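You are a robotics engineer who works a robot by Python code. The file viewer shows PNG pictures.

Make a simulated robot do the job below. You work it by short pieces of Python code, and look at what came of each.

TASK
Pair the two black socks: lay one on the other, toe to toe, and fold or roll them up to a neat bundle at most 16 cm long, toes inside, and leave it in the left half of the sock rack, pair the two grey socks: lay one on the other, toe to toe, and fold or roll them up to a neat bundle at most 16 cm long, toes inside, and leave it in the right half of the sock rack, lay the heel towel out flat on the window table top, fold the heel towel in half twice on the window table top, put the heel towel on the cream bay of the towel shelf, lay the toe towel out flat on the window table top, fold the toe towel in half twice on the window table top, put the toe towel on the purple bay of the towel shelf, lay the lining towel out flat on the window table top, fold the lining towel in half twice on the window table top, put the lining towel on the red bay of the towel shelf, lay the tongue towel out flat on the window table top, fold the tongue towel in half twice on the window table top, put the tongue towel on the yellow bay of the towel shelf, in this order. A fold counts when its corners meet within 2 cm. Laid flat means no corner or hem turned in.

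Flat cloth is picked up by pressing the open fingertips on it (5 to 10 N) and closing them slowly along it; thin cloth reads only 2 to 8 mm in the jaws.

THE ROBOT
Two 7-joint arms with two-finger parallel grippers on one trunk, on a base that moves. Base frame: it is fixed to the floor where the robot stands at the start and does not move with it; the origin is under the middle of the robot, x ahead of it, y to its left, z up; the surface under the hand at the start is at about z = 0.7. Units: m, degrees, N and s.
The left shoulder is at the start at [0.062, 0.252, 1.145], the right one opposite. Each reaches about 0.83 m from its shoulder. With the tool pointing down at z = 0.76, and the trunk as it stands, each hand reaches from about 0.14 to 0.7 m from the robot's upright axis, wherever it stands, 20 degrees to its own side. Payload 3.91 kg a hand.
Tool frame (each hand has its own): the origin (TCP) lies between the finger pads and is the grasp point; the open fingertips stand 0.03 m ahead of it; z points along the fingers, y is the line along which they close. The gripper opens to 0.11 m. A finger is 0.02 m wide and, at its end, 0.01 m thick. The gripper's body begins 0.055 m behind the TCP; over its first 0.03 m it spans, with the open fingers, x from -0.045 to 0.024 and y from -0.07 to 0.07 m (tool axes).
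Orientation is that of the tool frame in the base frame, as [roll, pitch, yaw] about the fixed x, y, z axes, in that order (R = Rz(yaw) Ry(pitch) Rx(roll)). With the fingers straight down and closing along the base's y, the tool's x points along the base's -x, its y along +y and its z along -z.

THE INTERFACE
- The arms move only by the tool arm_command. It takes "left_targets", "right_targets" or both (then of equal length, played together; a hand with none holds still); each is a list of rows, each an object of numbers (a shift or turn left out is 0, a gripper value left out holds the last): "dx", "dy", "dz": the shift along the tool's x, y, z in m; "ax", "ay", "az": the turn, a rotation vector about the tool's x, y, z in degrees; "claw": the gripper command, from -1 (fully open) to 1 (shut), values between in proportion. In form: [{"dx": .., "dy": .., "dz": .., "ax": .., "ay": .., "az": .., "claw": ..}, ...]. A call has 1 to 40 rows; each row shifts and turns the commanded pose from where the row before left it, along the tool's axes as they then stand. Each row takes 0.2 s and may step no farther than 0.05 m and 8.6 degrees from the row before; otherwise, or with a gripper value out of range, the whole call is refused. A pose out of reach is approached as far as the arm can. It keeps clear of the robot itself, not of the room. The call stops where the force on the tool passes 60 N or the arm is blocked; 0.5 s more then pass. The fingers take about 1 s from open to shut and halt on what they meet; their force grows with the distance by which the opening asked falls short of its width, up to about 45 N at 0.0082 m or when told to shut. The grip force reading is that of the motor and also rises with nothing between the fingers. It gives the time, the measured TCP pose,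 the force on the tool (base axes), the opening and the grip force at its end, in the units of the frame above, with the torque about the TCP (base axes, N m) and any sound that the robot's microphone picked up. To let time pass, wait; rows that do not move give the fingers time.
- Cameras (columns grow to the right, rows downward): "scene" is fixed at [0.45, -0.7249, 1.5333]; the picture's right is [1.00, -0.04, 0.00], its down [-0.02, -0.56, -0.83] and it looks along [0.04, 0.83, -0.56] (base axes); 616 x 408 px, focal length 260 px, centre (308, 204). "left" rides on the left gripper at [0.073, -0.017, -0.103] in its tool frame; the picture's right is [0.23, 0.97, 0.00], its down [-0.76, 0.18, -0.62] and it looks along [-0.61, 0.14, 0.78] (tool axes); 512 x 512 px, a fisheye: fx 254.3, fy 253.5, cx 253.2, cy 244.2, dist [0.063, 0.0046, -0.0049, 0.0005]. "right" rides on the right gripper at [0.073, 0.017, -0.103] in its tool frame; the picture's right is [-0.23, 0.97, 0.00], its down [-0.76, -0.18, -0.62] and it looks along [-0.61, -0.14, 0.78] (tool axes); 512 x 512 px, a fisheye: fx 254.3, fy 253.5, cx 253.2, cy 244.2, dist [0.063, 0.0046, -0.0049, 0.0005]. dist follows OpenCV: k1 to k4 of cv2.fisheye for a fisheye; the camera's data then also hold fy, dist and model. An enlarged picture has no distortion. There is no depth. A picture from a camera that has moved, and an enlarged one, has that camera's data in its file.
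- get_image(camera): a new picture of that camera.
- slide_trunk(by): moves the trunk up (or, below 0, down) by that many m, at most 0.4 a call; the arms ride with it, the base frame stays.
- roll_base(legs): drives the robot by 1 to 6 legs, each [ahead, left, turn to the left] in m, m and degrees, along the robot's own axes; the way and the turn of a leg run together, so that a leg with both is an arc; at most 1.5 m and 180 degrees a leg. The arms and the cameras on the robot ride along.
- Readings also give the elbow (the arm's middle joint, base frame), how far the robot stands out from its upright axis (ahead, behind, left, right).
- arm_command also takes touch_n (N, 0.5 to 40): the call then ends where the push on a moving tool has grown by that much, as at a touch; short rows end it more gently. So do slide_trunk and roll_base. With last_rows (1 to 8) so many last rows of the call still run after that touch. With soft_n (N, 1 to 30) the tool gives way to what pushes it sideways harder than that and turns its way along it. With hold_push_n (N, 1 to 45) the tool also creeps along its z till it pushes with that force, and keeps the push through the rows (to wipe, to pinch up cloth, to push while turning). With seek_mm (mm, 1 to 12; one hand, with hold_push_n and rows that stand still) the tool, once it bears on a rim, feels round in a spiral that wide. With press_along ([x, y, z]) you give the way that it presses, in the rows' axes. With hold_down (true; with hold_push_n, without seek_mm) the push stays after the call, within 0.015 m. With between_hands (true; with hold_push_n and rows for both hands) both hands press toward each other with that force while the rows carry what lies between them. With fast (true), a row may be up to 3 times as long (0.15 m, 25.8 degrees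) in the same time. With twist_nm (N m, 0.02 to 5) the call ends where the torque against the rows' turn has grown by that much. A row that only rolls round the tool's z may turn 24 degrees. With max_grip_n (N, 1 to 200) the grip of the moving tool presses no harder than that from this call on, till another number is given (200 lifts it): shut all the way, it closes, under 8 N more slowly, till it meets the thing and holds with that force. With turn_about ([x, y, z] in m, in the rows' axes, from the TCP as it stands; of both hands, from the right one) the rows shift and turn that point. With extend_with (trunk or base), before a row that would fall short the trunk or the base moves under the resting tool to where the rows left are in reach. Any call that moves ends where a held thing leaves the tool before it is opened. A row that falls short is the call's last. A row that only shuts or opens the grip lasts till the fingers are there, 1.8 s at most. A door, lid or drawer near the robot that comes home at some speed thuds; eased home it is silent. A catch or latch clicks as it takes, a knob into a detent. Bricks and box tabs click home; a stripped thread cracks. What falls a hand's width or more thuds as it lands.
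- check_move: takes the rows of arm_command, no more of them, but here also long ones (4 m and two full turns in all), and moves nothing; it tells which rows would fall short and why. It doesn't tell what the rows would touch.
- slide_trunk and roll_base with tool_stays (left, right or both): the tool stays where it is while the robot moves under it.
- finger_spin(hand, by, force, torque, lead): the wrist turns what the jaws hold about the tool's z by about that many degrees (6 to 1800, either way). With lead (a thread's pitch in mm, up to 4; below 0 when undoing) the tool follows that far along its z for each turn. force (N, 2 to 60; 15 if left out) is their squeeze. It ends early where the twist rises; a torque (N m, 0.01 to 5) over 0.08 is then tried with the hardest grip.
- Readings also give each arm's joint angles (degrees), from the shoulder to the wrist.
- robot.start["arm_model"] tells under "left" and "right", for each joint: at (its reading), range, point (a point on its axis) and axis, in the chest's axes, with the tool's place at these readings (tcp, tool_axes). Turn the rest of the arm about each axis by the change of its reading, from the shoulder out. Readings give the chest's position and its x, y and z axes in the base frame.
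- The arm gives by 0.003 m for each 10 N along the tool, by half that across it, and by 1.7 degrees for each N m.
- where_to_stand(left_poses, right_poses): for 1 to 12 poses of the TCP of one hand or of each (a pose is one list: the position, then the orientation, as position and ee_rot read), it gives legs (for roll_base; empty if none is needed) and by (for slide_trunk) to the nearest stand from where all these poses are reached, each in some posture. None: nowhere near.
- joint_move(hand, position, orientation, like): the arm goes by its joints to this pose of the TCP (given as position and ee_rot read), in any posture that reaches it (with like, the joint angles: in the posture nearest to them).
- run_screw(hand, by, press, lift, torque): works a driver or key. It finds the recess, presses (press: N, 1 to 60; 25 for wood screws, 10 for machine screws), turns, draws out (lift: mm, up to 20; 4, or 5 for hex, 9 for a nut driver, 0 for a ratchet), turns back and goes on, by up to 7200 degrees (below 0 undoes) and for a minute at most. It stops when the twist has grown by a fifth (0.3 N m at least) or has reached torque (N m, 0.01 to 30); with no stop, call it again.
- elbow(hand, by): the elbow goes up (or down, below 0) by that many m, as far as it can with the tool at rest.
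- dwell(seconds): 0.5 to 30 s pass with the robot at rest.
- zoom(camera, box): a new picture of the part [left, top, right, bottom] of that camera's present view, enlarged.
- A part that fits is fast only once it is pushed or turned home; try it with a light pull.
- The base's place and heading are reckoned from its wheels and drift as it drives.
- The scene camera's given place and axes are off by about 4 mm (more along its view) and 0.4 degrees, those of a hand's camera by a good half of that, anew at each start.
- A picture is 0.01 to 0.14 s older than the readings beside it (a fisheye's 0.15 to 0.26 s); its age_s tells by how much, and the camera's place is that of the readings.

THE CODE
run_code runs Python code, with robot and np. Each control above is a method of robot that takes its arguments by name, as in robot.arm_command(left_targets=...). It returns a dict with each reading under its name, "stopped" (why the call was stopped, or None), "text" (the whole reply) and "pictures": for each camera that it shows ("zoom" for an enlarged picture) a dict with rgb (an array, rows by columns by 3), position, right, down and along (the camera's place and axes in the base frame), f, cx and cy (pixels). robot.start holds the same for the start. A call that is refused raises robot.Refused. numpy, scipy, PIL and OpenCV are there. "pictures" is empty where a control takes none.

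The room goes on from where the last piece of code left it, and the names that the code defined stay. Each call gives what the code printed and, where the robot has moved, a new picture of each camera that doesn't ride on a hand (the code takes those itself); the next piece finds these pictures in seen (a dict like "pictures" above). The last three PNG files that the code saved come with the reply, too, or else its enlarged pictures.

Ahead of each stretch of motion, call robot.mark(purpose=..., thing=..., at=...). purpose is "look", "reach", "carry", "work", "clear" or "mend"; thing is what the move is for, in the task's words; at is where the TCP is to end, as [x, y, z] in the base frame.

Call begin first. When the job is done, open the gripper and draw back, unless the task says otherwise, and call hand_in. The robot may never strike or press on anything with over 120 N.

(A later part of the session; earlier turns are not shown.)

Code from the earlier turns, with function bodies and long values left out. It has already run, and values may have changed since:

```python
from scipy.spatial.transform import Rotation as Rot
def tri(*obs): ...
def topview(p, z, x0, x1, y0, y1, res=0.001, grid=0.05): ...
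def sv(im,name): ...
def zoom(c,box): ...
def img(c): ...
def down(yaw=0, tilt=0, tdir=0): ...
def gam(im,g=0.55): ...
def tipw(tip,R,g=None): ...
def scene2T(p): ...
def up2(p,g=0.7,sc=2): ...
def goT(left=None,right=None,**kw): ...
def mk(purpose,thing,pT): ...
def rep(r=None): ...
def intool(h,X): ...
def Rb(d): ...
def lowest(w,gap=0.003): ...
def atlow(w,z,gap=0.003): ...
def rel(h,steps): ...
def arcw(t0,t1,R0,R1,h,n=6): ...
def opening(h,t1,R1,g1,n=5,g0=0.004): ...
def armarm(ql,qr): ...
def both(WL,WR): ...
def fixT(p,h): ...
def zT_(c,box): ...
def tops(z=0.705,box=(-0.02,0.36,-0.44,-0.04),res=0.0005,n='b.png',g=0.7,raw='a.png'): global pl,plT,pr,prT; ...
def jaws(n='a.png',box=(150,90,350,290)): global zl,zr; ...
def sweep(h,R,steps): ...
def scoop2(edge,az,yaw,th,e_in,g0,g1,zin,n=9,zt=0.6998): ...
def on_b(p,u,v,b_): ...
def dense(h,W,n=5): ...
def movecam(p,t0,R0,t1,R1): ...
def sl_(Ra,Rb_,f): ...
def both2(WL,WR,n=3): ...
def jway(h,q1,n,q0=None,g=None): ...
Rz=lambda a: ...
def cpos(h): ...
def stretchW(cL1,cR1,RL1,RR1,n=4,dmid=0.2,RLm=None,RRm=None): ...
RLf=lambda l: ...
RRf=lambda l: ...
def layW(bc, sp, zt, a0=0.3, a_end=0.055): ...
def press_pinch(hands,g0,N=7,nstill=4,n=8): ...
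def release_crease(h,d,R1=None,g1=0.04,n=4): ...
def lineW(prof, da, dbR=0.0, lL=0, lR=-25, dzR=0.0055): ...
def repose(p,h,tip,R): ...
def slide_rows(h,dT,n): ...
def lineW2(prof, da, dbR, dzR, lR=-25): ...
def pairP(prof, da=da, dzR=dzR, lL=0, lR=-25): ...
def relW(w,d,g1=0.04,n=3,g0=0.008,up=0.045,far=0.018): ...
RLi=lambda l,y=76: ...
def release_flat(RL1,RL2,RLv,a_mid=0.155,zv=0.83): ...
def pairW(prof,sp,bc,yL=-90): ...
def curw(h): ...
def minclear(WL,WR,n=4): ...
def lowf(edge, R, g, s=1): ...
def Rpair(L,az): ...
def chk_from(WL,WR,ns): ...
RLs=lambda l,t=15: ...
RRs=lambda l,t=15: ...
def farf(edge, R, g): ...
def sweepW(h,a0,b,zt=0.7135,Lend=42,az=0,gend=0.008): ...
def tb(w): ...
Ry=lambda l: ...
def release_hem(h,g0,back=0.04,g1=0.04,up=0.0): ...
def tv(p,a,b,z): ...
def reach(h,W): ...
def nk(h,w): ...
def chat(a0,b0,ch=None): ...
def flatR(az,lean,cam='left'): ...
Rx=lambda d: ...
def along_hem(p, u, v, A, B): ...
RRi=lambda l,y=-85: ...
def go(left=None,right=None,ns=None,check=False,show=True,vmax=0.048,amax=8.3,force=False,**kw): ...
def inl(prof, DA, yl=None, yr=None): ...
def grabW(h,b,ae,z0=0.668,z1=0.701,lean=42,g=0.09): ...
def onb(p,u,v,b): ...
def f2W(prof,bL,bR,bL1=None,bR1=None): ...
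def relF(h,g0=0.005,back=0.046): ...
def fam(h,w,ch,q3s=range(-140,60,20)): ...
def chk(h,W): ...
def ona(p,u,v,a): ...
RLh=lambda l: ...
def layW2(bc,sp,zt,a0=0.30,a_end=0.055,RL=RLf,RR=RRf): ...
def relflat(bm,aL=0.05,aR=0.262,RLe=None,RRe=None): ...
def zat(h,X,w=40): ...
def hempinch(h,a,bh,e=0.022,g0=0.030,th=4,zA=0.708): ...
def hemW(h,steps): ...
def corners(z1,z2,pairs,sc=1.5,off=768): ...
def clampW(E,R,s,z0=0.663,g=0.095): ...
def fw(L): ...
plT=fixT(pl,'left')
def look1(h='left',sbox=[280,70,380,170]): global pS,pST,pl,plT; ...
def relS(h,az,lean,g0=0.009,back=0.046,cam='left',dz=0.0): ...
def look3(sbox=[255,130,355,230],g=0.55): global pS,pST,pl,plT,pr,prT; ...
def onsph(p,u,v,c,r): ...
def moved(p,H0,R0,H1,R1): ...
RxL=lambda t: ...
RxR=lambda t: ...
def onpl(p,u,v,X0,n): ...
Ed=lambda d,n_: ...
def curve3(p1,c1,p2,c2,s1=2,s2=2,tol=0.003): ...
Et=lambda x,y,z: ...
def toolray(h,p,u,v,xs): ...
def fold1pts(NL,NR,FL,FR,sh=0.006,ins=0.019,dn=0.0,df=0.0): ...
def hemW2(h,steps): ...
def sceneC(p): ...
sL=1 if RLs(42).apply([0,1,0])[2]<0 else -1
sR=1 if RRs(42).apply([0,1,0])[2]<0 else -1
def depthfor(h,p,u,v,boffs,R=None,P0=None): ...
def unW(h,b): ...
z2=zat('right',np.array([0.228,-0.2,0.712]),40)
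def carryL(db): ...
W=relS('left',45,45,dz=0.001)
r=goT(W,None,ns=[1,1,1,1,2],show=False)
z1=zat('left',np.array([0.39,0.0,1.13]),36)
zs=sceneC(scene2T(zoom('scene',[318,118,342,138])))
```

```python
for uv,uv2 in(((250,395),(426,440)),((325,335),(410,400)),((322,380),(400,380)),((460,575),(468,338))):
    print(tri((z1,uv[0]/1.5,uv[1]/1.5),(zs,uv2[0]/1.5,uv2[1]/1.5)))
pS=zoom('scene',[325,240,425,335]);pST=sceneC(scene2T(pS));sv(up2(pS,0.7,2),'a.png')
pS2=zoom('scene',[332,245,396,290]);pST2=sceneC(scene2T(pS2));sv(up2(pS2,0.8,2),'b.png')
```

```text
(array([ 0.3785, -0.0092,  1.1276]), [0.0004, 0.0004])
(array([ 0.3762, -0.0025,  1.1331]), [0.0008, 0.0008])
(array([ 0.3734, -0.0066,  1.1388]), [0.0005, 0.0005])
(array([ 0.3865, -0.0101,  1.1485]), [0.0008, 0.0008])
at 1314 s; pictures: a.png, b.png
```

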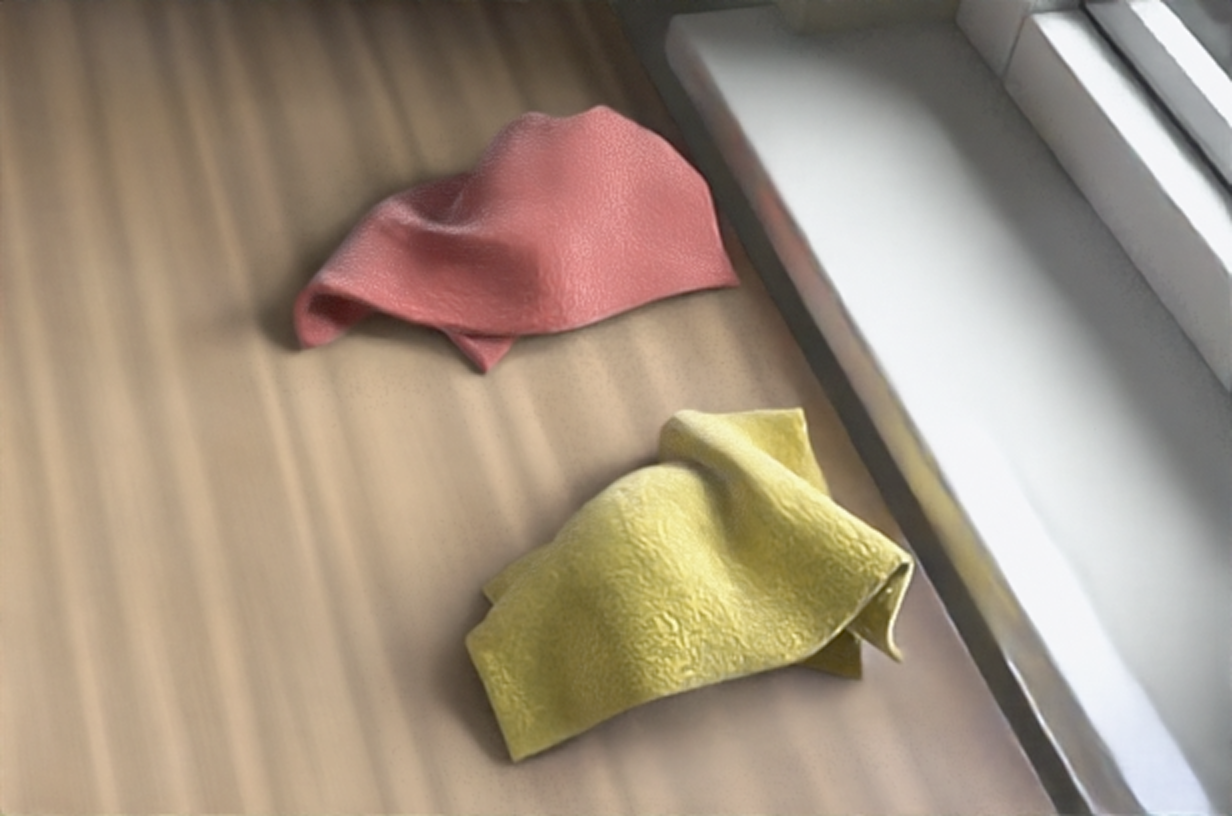

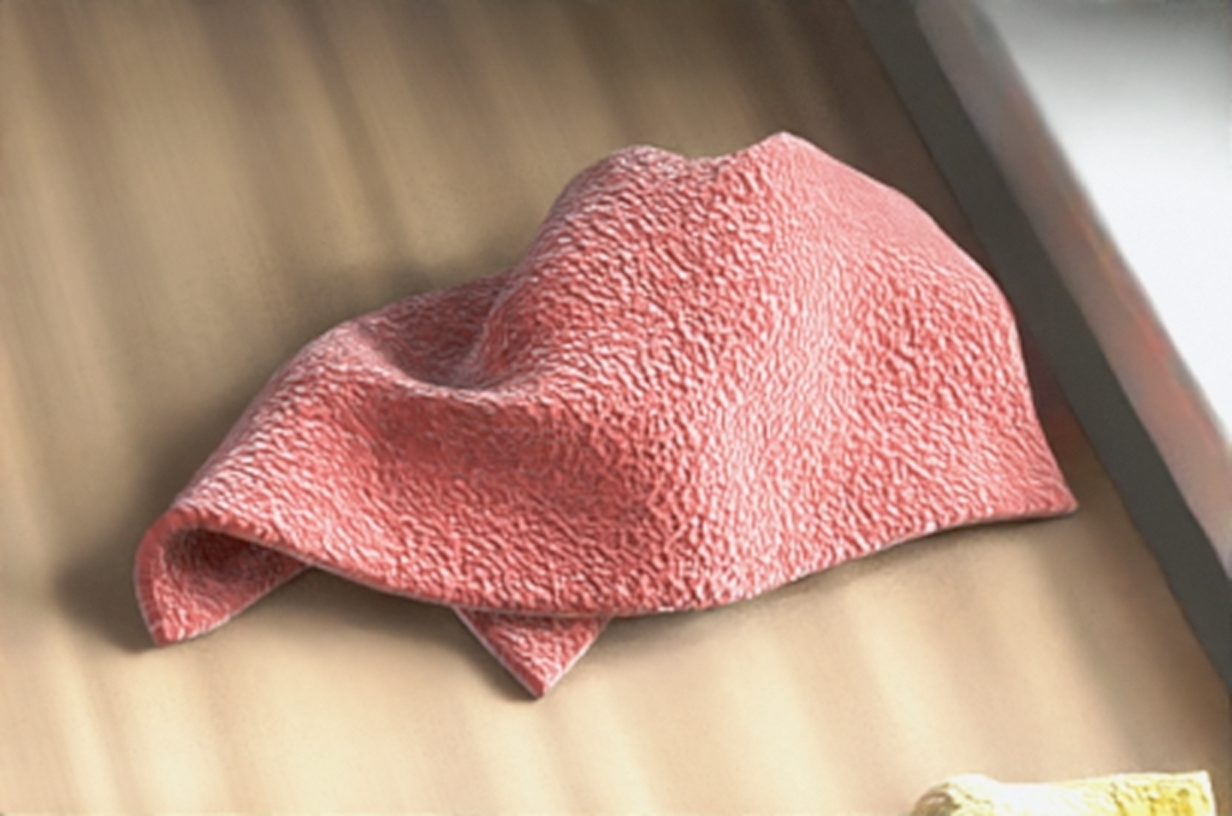

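```python
Rp=flatR(45,42)
W=[lowf((0.396,0.008,1.162),Rp,0.05,-1),lowf((0.397,0.009,1.143),Rp,0.05,-1),lowf((0.385,-0.003,1.18),Rp,0.05,-1)]
mk('work','toe towel',W[1][0])
r=goT(W,None,ns=[2,2,1],show=False)
z1=zat('left',np.array([0.39,0.0,1.13]),40)
WL=fw([(0.30,-0.04,1.19,25,48),(0.235,-0.035,1.08,0,42),(0.14,-0.03,0.90,0,28)])+[tipw((0.03,-0.02,0.80),RLs(20,10),0.06)]
WR=[tipw((0.24,-0.36,0.83),down(110,4,-20)),tipw((0.29,-0.41,0.83),down(128,10,-20)),tipw((0.34,-0.45,0.82),down(146,16,-20)),tipw((0.385,-0.475,0.805),down(160,22,-20),0.056)]
goT(WL,WR,ns=[3,4,4,4],check=True);minclear(WL,WR,3)
sv(up2(z1,0.5,1.5),'a.png')
```

```text
[3, 4, 5, 4] left hand would fall short: row 14, 15, 16 (row 14: joint 4 at its end (1 is at the shoulder); short by 0.017 m and 1.0 degrees; the last pose is in reach with the trunk moved by 0.05 m; with extend_with the robot looks for a place from which the rows are in reach)
armarm (0.228, 'body', 'fore', 2) L (0.08, 'finger/shelf', 0) R (0.07, 'fore/shelf', 4) err 2.975
at 1316 s; pictures: scene, a.png
```

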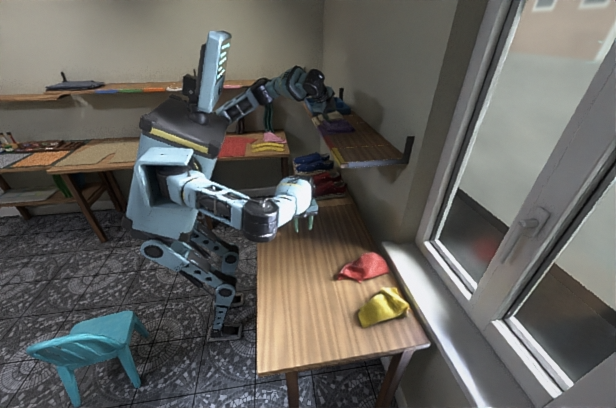

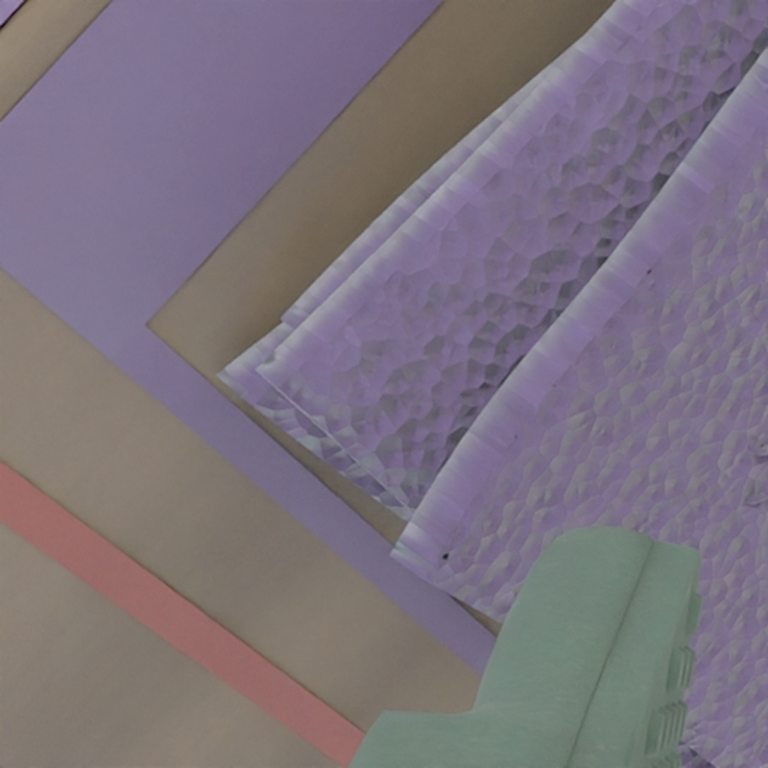

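```python
WL=fw([(0.30,-0.04,1.19,25,48),(0.235,-0.03,1.08,0,42),(0.18,-0.01,0.91,0,28)])+[tipw((0.08,0.0,0.79),RLs(18,10),0.06)]
mk('reach','lining towel',WR[-1][0])
r=goT(WL,WR,ns=[3,4,4,4],show=False);rep(r)
pr=img('right');prT=fixT(pr,'right');sv(up2(prT,0.8,2),'a.png');sv(gam(topview(prT,0.715,0.28,0.58,-0.62,-0.32,res=0.0004),0.8),'b.png')
```

```text
t 1319.5 stop None
  left tip [ 0.081 -0.001  0.789] gap 0.0599 F [-0.5, -0.6, -0.5] q [107.6, 44.9, -114.3, 142.7, 39.9, -72.7, 17.4] (0.109, 'finger/top')
  right tip [ 0.387 -0.475  0.807] gap 0.0565 F [0.1, 0.1, 1.4] q [111.8, 43.4, -102.2, 79.9, 68.0, -62.4, -116.0] (0.094, 'fore/shelf')
at 1320 s; pictures: scene, a.png, b.png
```

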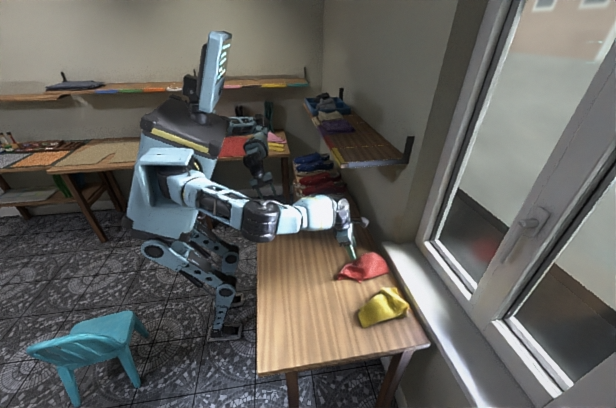

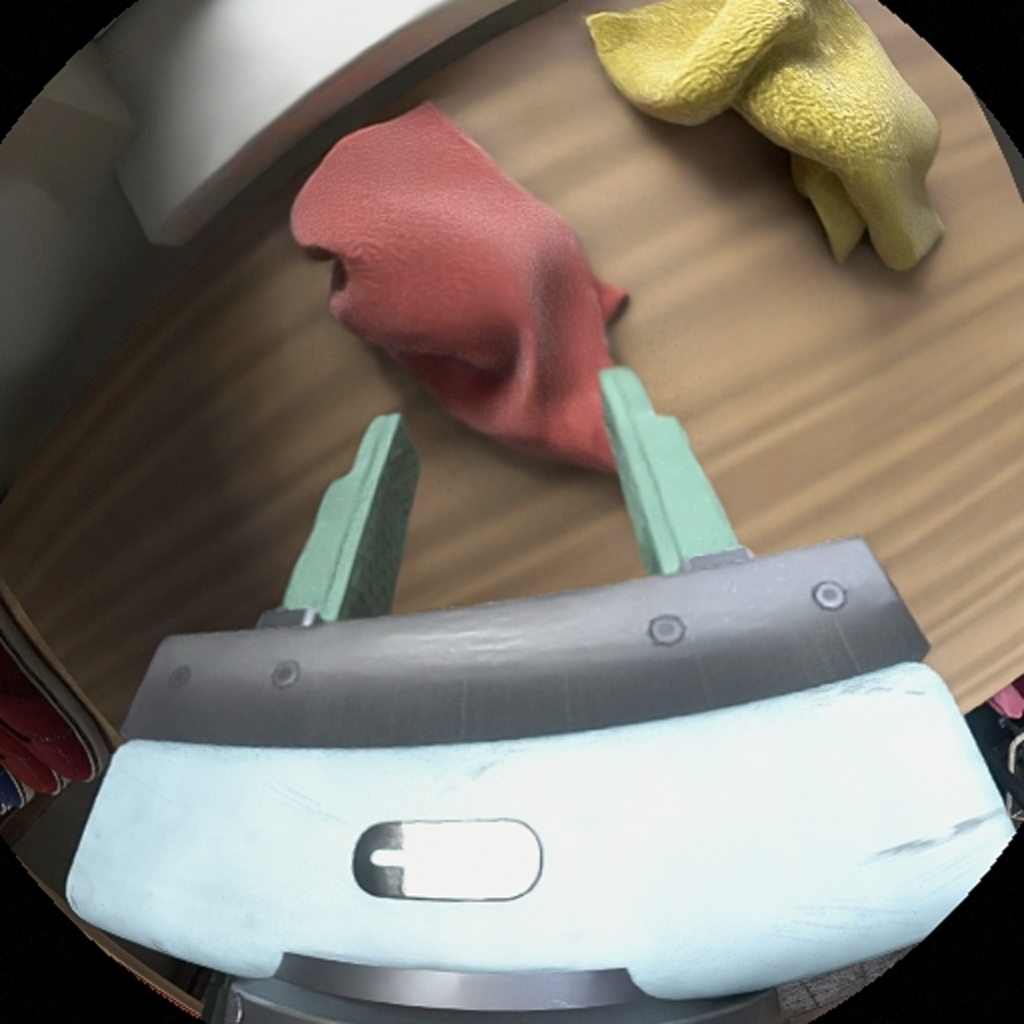

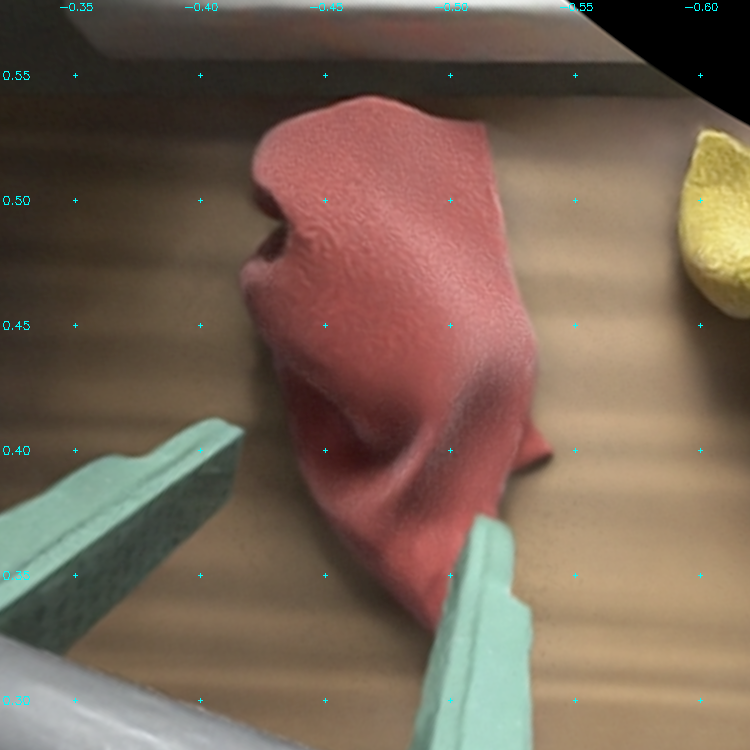

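```python
R0=down(160,22,-20)
W=[tipw((0.43,-0.47,0.765),R0,0.018)]
mk('reach','lining towel',(0.425,-0.467,0.745))
r=goT(None,W,ns=[3],show=False)
r=goT(None,[tipw((0.438,-0.471,0.712),R0)],ns=[6],show=False,touch_n=2.5);rep(r)
pr=img('right');prT=fixT(pr,'right');sv(up2(prT,0.8,2),'a.png');pS=zoom('scene',[325,235,405,295]);pST=sceneC(scene2T(pS));sv(up2(pS,0.8,1.5),'b.png')
```

```text
t 1323.1 stop stopped in row 6 (right hand): the force on the tool changed by as much as was asked; the commanded pose now lies on the row's line, as far along as the tool got
  left tip [ 0.081 -0.001  0.789] gap 0.0599 F [1.1, -0.8, 0.6] q [107.7, 44.9, -114.3, 142.7, 40.0, -72.7, 17.4] (0.109, 'finger/top')
  right tip [ 0.436 -0.472  0.725] gap 0.0185 F [-0.1, -0.3, 1.7] q [101.7, 29.9, -99.7, 53.0, 70.3, -52.9, -127.1] (0.051, 'finger/top')
at 1323 s; pictures: scene, a.png, b.png
```

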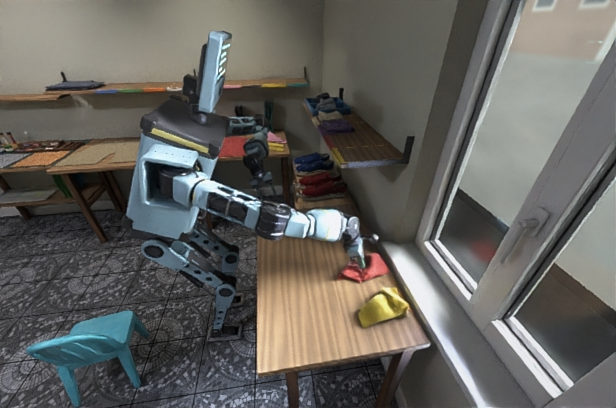

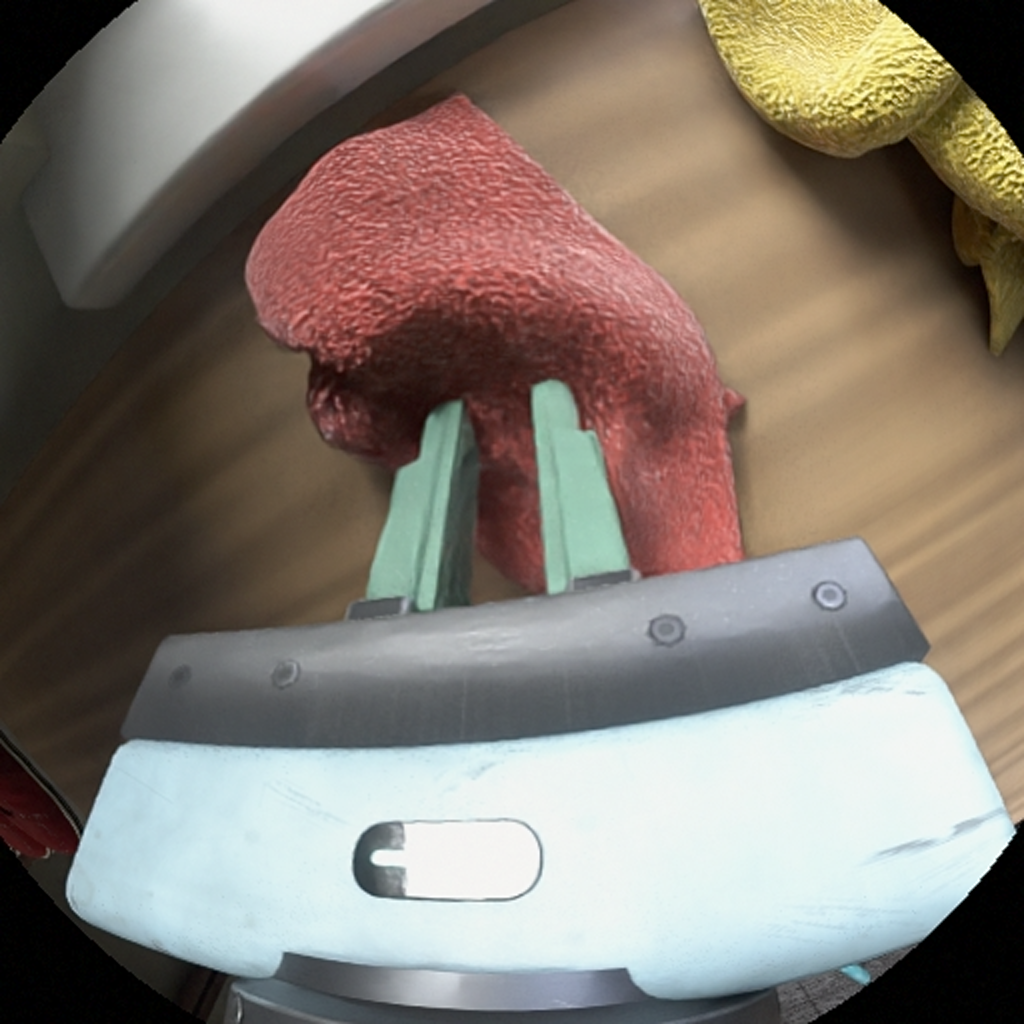

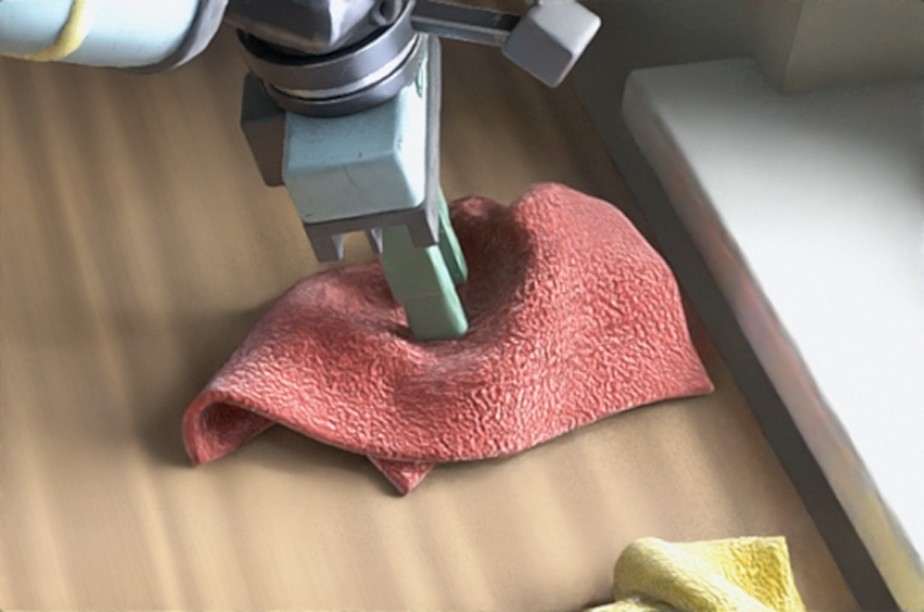

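```python
W=[tipw((0.434,-0.470,0.7225),down(160,22,-20)),tipw((0.35,-0.415,0.721),down(142,14,-38)),tipw((0.24,-0.315,0.7195),down(113,5,-67)),tipw((0.135,-0.21,0.7185),down(85)),tipw((0.075,-0.162,0.7185),down(70))]
mk('carry','lining towel',W[-1][0])
WL=[curw('left')]*2+[tipw((0.06,0.03,0.79),RLs(19,12)),tipw((0.04,0.04,0.785),RLs(20,15)),tipw((0.025,0.03,0.775),RLs(22,15),0.08)]
goT(WL,W,ns=[1,4,5,5,3],check=True)
r=goT(WL,W,ns=[1,4,5,5,3],show=False);rep(r)
tops(0.712,(-0.06,0.22,-0.32,0.0),0.0005,g=0.8)
```

```text
[1, 4, 5, 5, 3] left hand would fall short: row 8, 9, 10, 11, 12, 13, 14, 15, 16, 18 (row 8: joint 4 at its end (1 is at the shoulder); short by 0.012 m and 1.0 degrees; the last pose is in reach with the trunk moved by 0.05 m; with extend_with the robot looks for a place from which the rows are in reach)
Traceback (most recent call last):
  File "code685", line 5, in <module>
    r=goT(WL,W,ns=[1,4,5,5,3],show=False);rep(r)
  File "code191", line 8, in goT
    def goT(left=None,right=None,**kw): return go(left=TW(left) if left else None,right=TW(right) if right else None,**kw)
                                               ~~^^^^^^^^^^^^^^^^^^^^^^^^^^^^^^^^^^^^^^^^^^^^^^^^^^^^^^^^^^^^^^^^^^^^^^^^^
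  File "code462", line 17, in go
    if 'every row is in reach' not in t and not force: raise RuntimeError(t)
                                                       ^^^^^^^^^^^^^^^^^^^^^
RuntimeError: left hand would fall short: row 8, 9, 10, 11, 12, 13, 14, 15, 16, 18 (row 8: joint 4 at its end (1 is at the shoulder); short by 0.012 m and 1.0 degrees; the last pose is in reach with the trunk moved by 0.05 m; with extend_with the robot looks for a place from which the rows are in reach)
at 1323 s; pictures: scene
```

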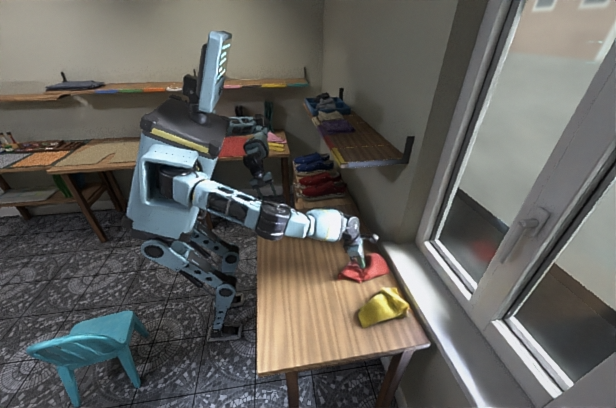

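```python
r=goT(None,W,ns=[1,4,5,5,3],show=False);rep(r)
tops(0.712,(-0.06,0.22,-0.32,0.0),0.0005,g=0.8)
```

```text
t 1327.1 stop None
  left tip [ 0.081 -0.001  0.789] gap 0.0599 F [-0.3, 1.1, 0.6] q [107.9, 44.9, -114.2, 142.8, 40.1, -72.8, 17.4] (0.109, 'finger/top')
  right tip [ 0.076 -0.159  0.719] gap 0.0186 F [0.3, -0.4, 2.1] q [87.5, 18.7, -94.9, 112.5, 58.3, -87.9, 24.9] (0.048, 'finger/top')
at 1327 s; pictures: scene, b.png, a.png
```

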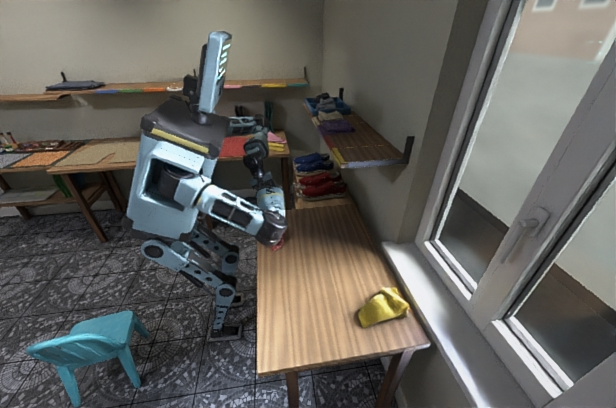

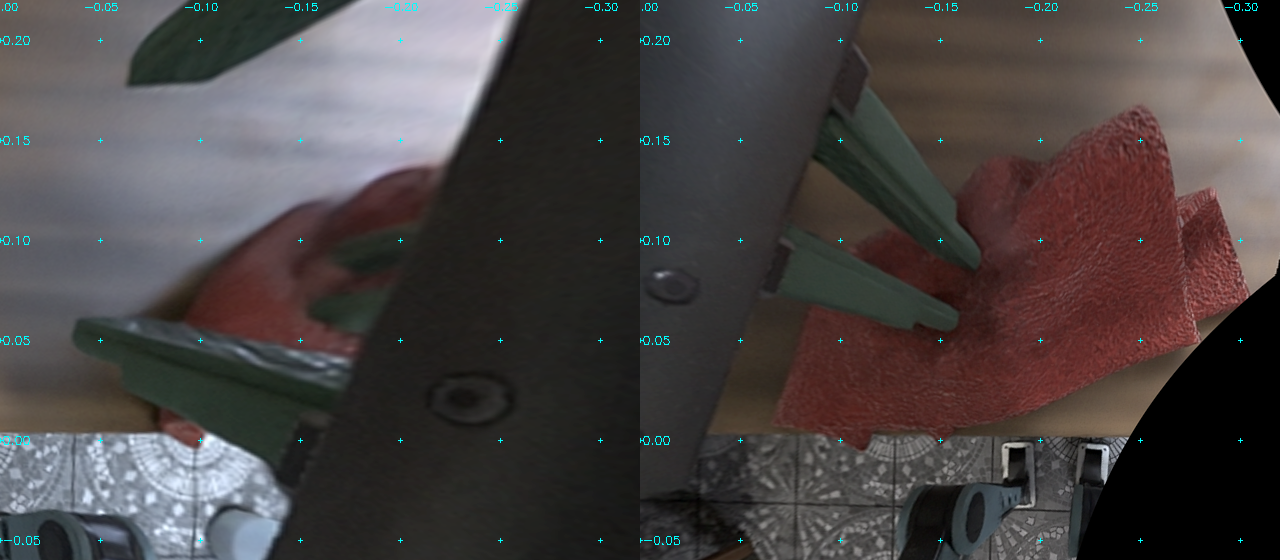

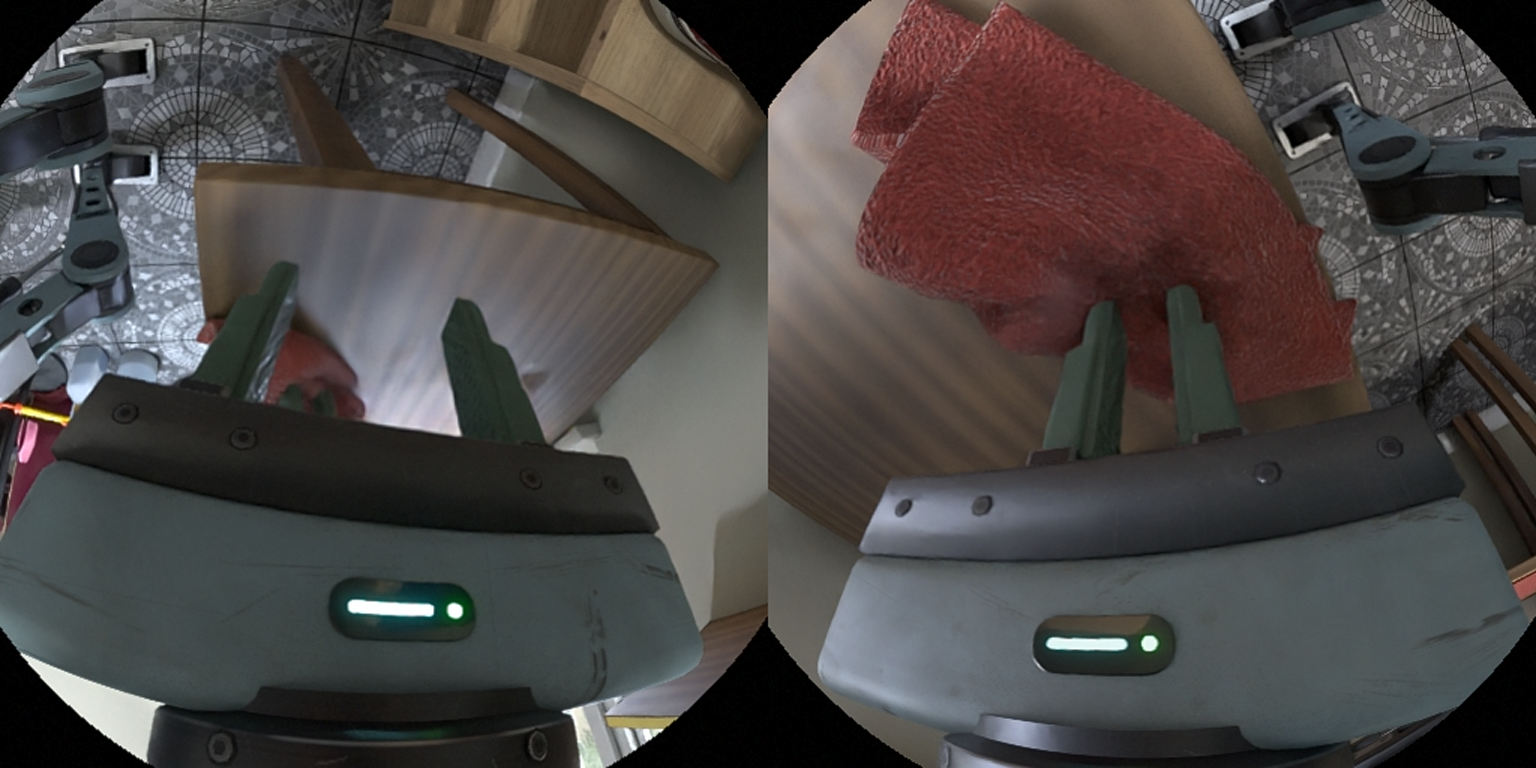

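```python
W=[tipw((0.030,-0.166,0.7185),down(56)),tipw((0.030,-0.168,0.765),down(58),0.03),tipw((0.02,-0.225,0.775),RRs(12,8)*Rot.from_euler('z',12,degrees=True),0.07),lowf((-0.05,-0.262,0.72),RRs(30),0.088,sR)]
WL=[curw('left'),tipw((0.065,-0.01,0.775),RLs(18,12)),tipw((0.025,-0.05,0.762),RLs(23,15),0.08),lowf((-0.05,-0.085,0.72),RLs(32),0.088,sL)]
goT(WL,W,ns=[4,2,3,3],check=True);minclear(WL,W,3)
mk('carry','lining towel',W[0][0])
r=goT(None,W[:1],ns=[4],show=False)
mk('reach','lining towel',W[-1][0])
r=goT(WL[1:],W[1:],ns=[2,3,3],show=False);rep(r)
tops(0.706,(-0.08,0.16,-0.34,-0.02),0.0005,g=0.8)
```

```text
[4, 2, 4, 3] left hand would fall short: row 8, 9, 10, 11 (row 8: joint 4 at its end (1 is at the shoulder); short by 0.015 m and 2.0 degrees; another posture of the arm reaches the last pose; with extend_with the robot looks for a place from which the rows are in reach)
right hand would fall short: row 11, 12, 13 (row 11: joint 4 at its end (1 is at the shoulder); short by 0.015 m and 7.0 degrees; the last pose is in reach with the trunk moved by 0.05 m; with extend_with the robot looks for a place from which the rows are in reach)
armarm (0.064, 'body', 'body', 4) L (0.068, 'finger/top', 9) R (0.047, 'finger/top', 0) err 2.576
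Traceback (most recent call last):
  File "code687", line 7, in <module>
    r=goT(WL[1:],W[1:],ns=[2,3,3],show=False);rep(r)
  File "code191", line 8, in goT
    def goT(left=None,right=None,**kw): return go(left=TW(left) if left else None,right=TW(right) if right else None,**kw)
                                               ~~^^^^^^^^^^^^^^^^^^^^^^^^^^^^^^^^^^^^^^^^^^^^^^^^^^^^^^^^^^^^^^^^^^^^^^^^^
  File "code462", line 17, in go
    if 'every row is in reach' not in t and not force: raise RuntimeError(t)
                                                       ^^^^^^^^^^^^^^^^^^^^^
RuntimeError: left hand would fall short: row 4, 5, 6, 7 (row 4: joint 4 at its end (1 is at the shoulder); short by 0.015 m and 2.0 degrees; another posture of the arm reaches the last pose; with extend_with the robot looks for a place from which the rows are in reach)
right hand would fall short: row 7, 8, 9 (row 7: joint 4 at its end (1 is at the shoulder); short by 0.014 m and 7.0 degrees; the last pose is in reach with the trunk moved by 0.05 m; with extend_with the robot looks for a place from which the rows are in reach)
at 1329 s; pictures: scene
```

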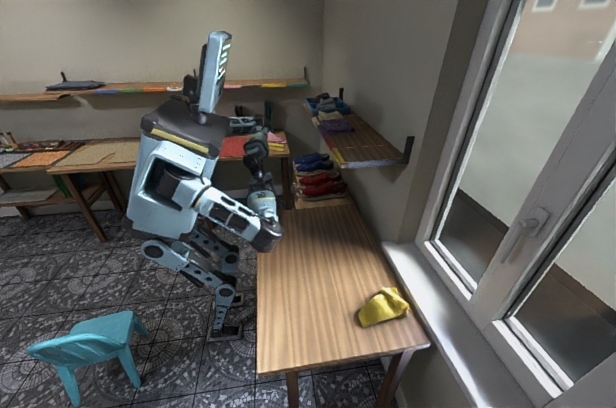

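```python
rep()
for tl,tr in((0,0),(0,-10),(-5,-15)):
    W=[tipw((0.030,-0.168,0.76),down(58),0.03),tipw((0.005,-0.215,0.762),RRs(10,tr*0.6)*Rot.from_euler('z',12,degrees=True),0.07),lowf((-0.052,-0.262,0.70),RRs(30,tr),0.088,sR)]
    WL=[tipw((0.065,-0.02,0.775),RLs(17,5)),tipw((0.02,-0.05,0.762),RLs(20,tl),0.08),lowf((-0.052,-0.075,0.712),RLs(30,tl),0.088,sL)]
    goT(WL,W,ns=[2,3,3],check=True);minclear(WL,W,3)
pr=img('right');prT=fixT(pr,'right');sv(gam(topview(prT,0.706,-0.08,0.16,-0.34,-0.02,res=0.0004),0.8),'b.png')
```

```text
t 1328.4 stop None
  left tip [ 0.081 -0.001  0.789] gap 0.0599 F [0.2, 0.2, -1.0] q [107.9, 45.0, -114.2, 142.8, 40.1, -72.8, 17.4] (0.109, 'finger/top')
  right tip [ 0.031 -0.168  0.72 ] gap 0.0185 F [0.5, -0.6, 1.0] q [82.7, 20.3, -94.6, 120.7, 53.5, -92.4, 43.6] (0.049, 'finger/top')
[2, 3, 3] every row is in reach
armarm (0.04, 'body', 'body', 2) L (0.067, 'finger/top', 8) R (0.058, 'finger/top', 8) err 0
[2, 3, 3] every row is in reach
armarm (0.04, 'body', 'body', 2) L (0.067, 'finger/top', 8) R (0.057, 'finger/top', 8) err 0
[2, 3, 3] every row is in reach
armarm (0.01, 'fore', 'fore', 7) L (0.066, 'finger/top', 8) R (0.056, 'finger/top', 8) err 0
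at 1329 s; pictures: scene, b.png
```

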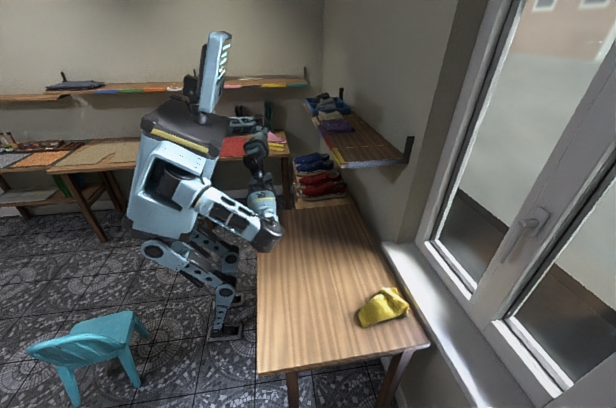

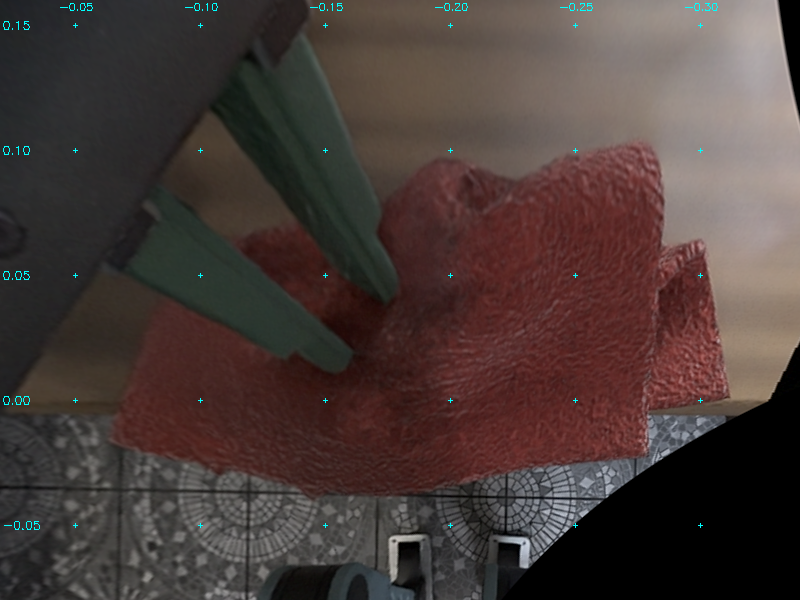

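```python
W=[tipw((0.030,-0.168,0.76),down(58),0.03),tipw((0.005,-0.215,0.765),RRs(10,0)*Rot.from_euler('z',12,degrees=True),0.07),lowf((-0.056,-0.262,0.70),RRs(30,0),0.088,sR)]
WL=[tipw((0.072,-0.005,0.78),RLs(17,6)),tipw((0.02,-0.04,0.765),RLs(20,0),0.08),lowf((-0.056,-0.075,0.712),RLs(30,0),0.088,sL)]
mk('reach','lining towel',W[-1][0])
r=goT(WL,W,ns=[2,3,3],show=False);rep(r)
tops(0.706,(-0.08,0.16,-0.34,-0.02),0.0005,g=0.8,raw='c.png')
z1=zat('left',np.array([-0.015,-0.10,0.705]),70);z2=zat('right',np.array([-0.015,-0.25,0.705]),70)
sv(np.hstack([up2(z1,0.7,1.5),up2(z2,0.7,1.5)]),'a.png')
```

```text
Traceback (most recent call last):
  File "code689", line 4, in <module>
    r=goT(WL,W,ns=[2,3,3],show=False);rep(r)
  File "code191", line 8, in goT
    def goT(left=None,right=None,**kw): return go(left=TW(left) if left else None,right=TW(right) if right else None,**kw)
                                               ~~^^^^^^^^^^^^^^^^^^^^^^^^^^^^^^^^^^^^^^^^^^^^^^^^^^^^^^^^^^^^^^^^^^^^^^^^^
  File "code462", line 17, in go
    if 'every row is in reach' not in t and not force: raise RuntimeError(t)
                                                       ^^^^^^^^^^^^^^^^^^^^^
RuntimeError: right hand would fall short: row 7 (row 7: joint 4 at its end (1 is at the shoulder); short by 0.009 m and 3.0 degrees; another posture of the arm reaches the last pose; with extend_with the robot looks for a place from which the rows are in reach)
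at 1329 s; pictures: scene
```

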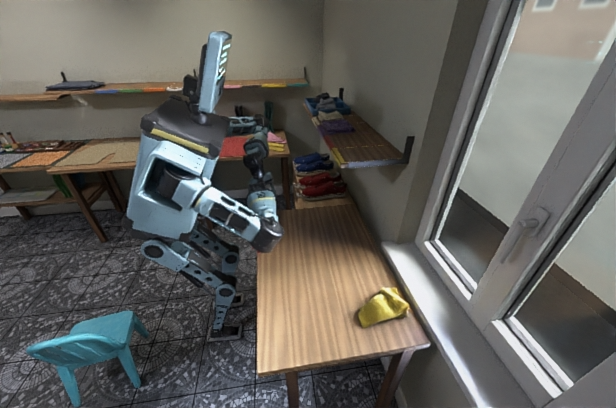

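```python
W=[tipw((0.030,-0.168,0.76),down(58),0.03),tipw((0.005,-0.215,0.763),RRs(10,-5)*Rot.from_euler('z',12,degrees=True),0.07),lowf((-0.054,-0.262,0.70),RRs(30,-8),0.088,sR)]
r=goT(WL,W,ns=[2,3,3],show=False);rep(r)
tops(0.706,(-0.08,0.16,-0.34,-0.02),0.0005,g=0.8,raw='c.png')
z1=zat('left',np.array([-0.015,-0.10,0.705]),70);z2=zat('right',np.array([-0.015,-0.25,0.705]),70)
sv(np.hstack([up2(z1,0.7,1.5),up2(z2,0.7,1.5)]),'a.png')
```

```text
t 1330.8 stop None
  left tip [-0.018 -0.074  0.734] gap 0.0874 F [0.2, -0.9, -1.8] q [89.3, 8.6, -124.7, 136.9, 23.2, -110.0, 46.3] (0.069, 'finger/top')
  right tip [-0.017 -0.263  0.72 ] gap 0.0882 F [0.5, -0.4, -0.2] q [90.2, 16.4, -130.0, 139.6, 21.3, -110.8, 44.9] (0.056, 'finger/top')
at 1331 s; pictures: scene, b.png, c.png, a.png
```

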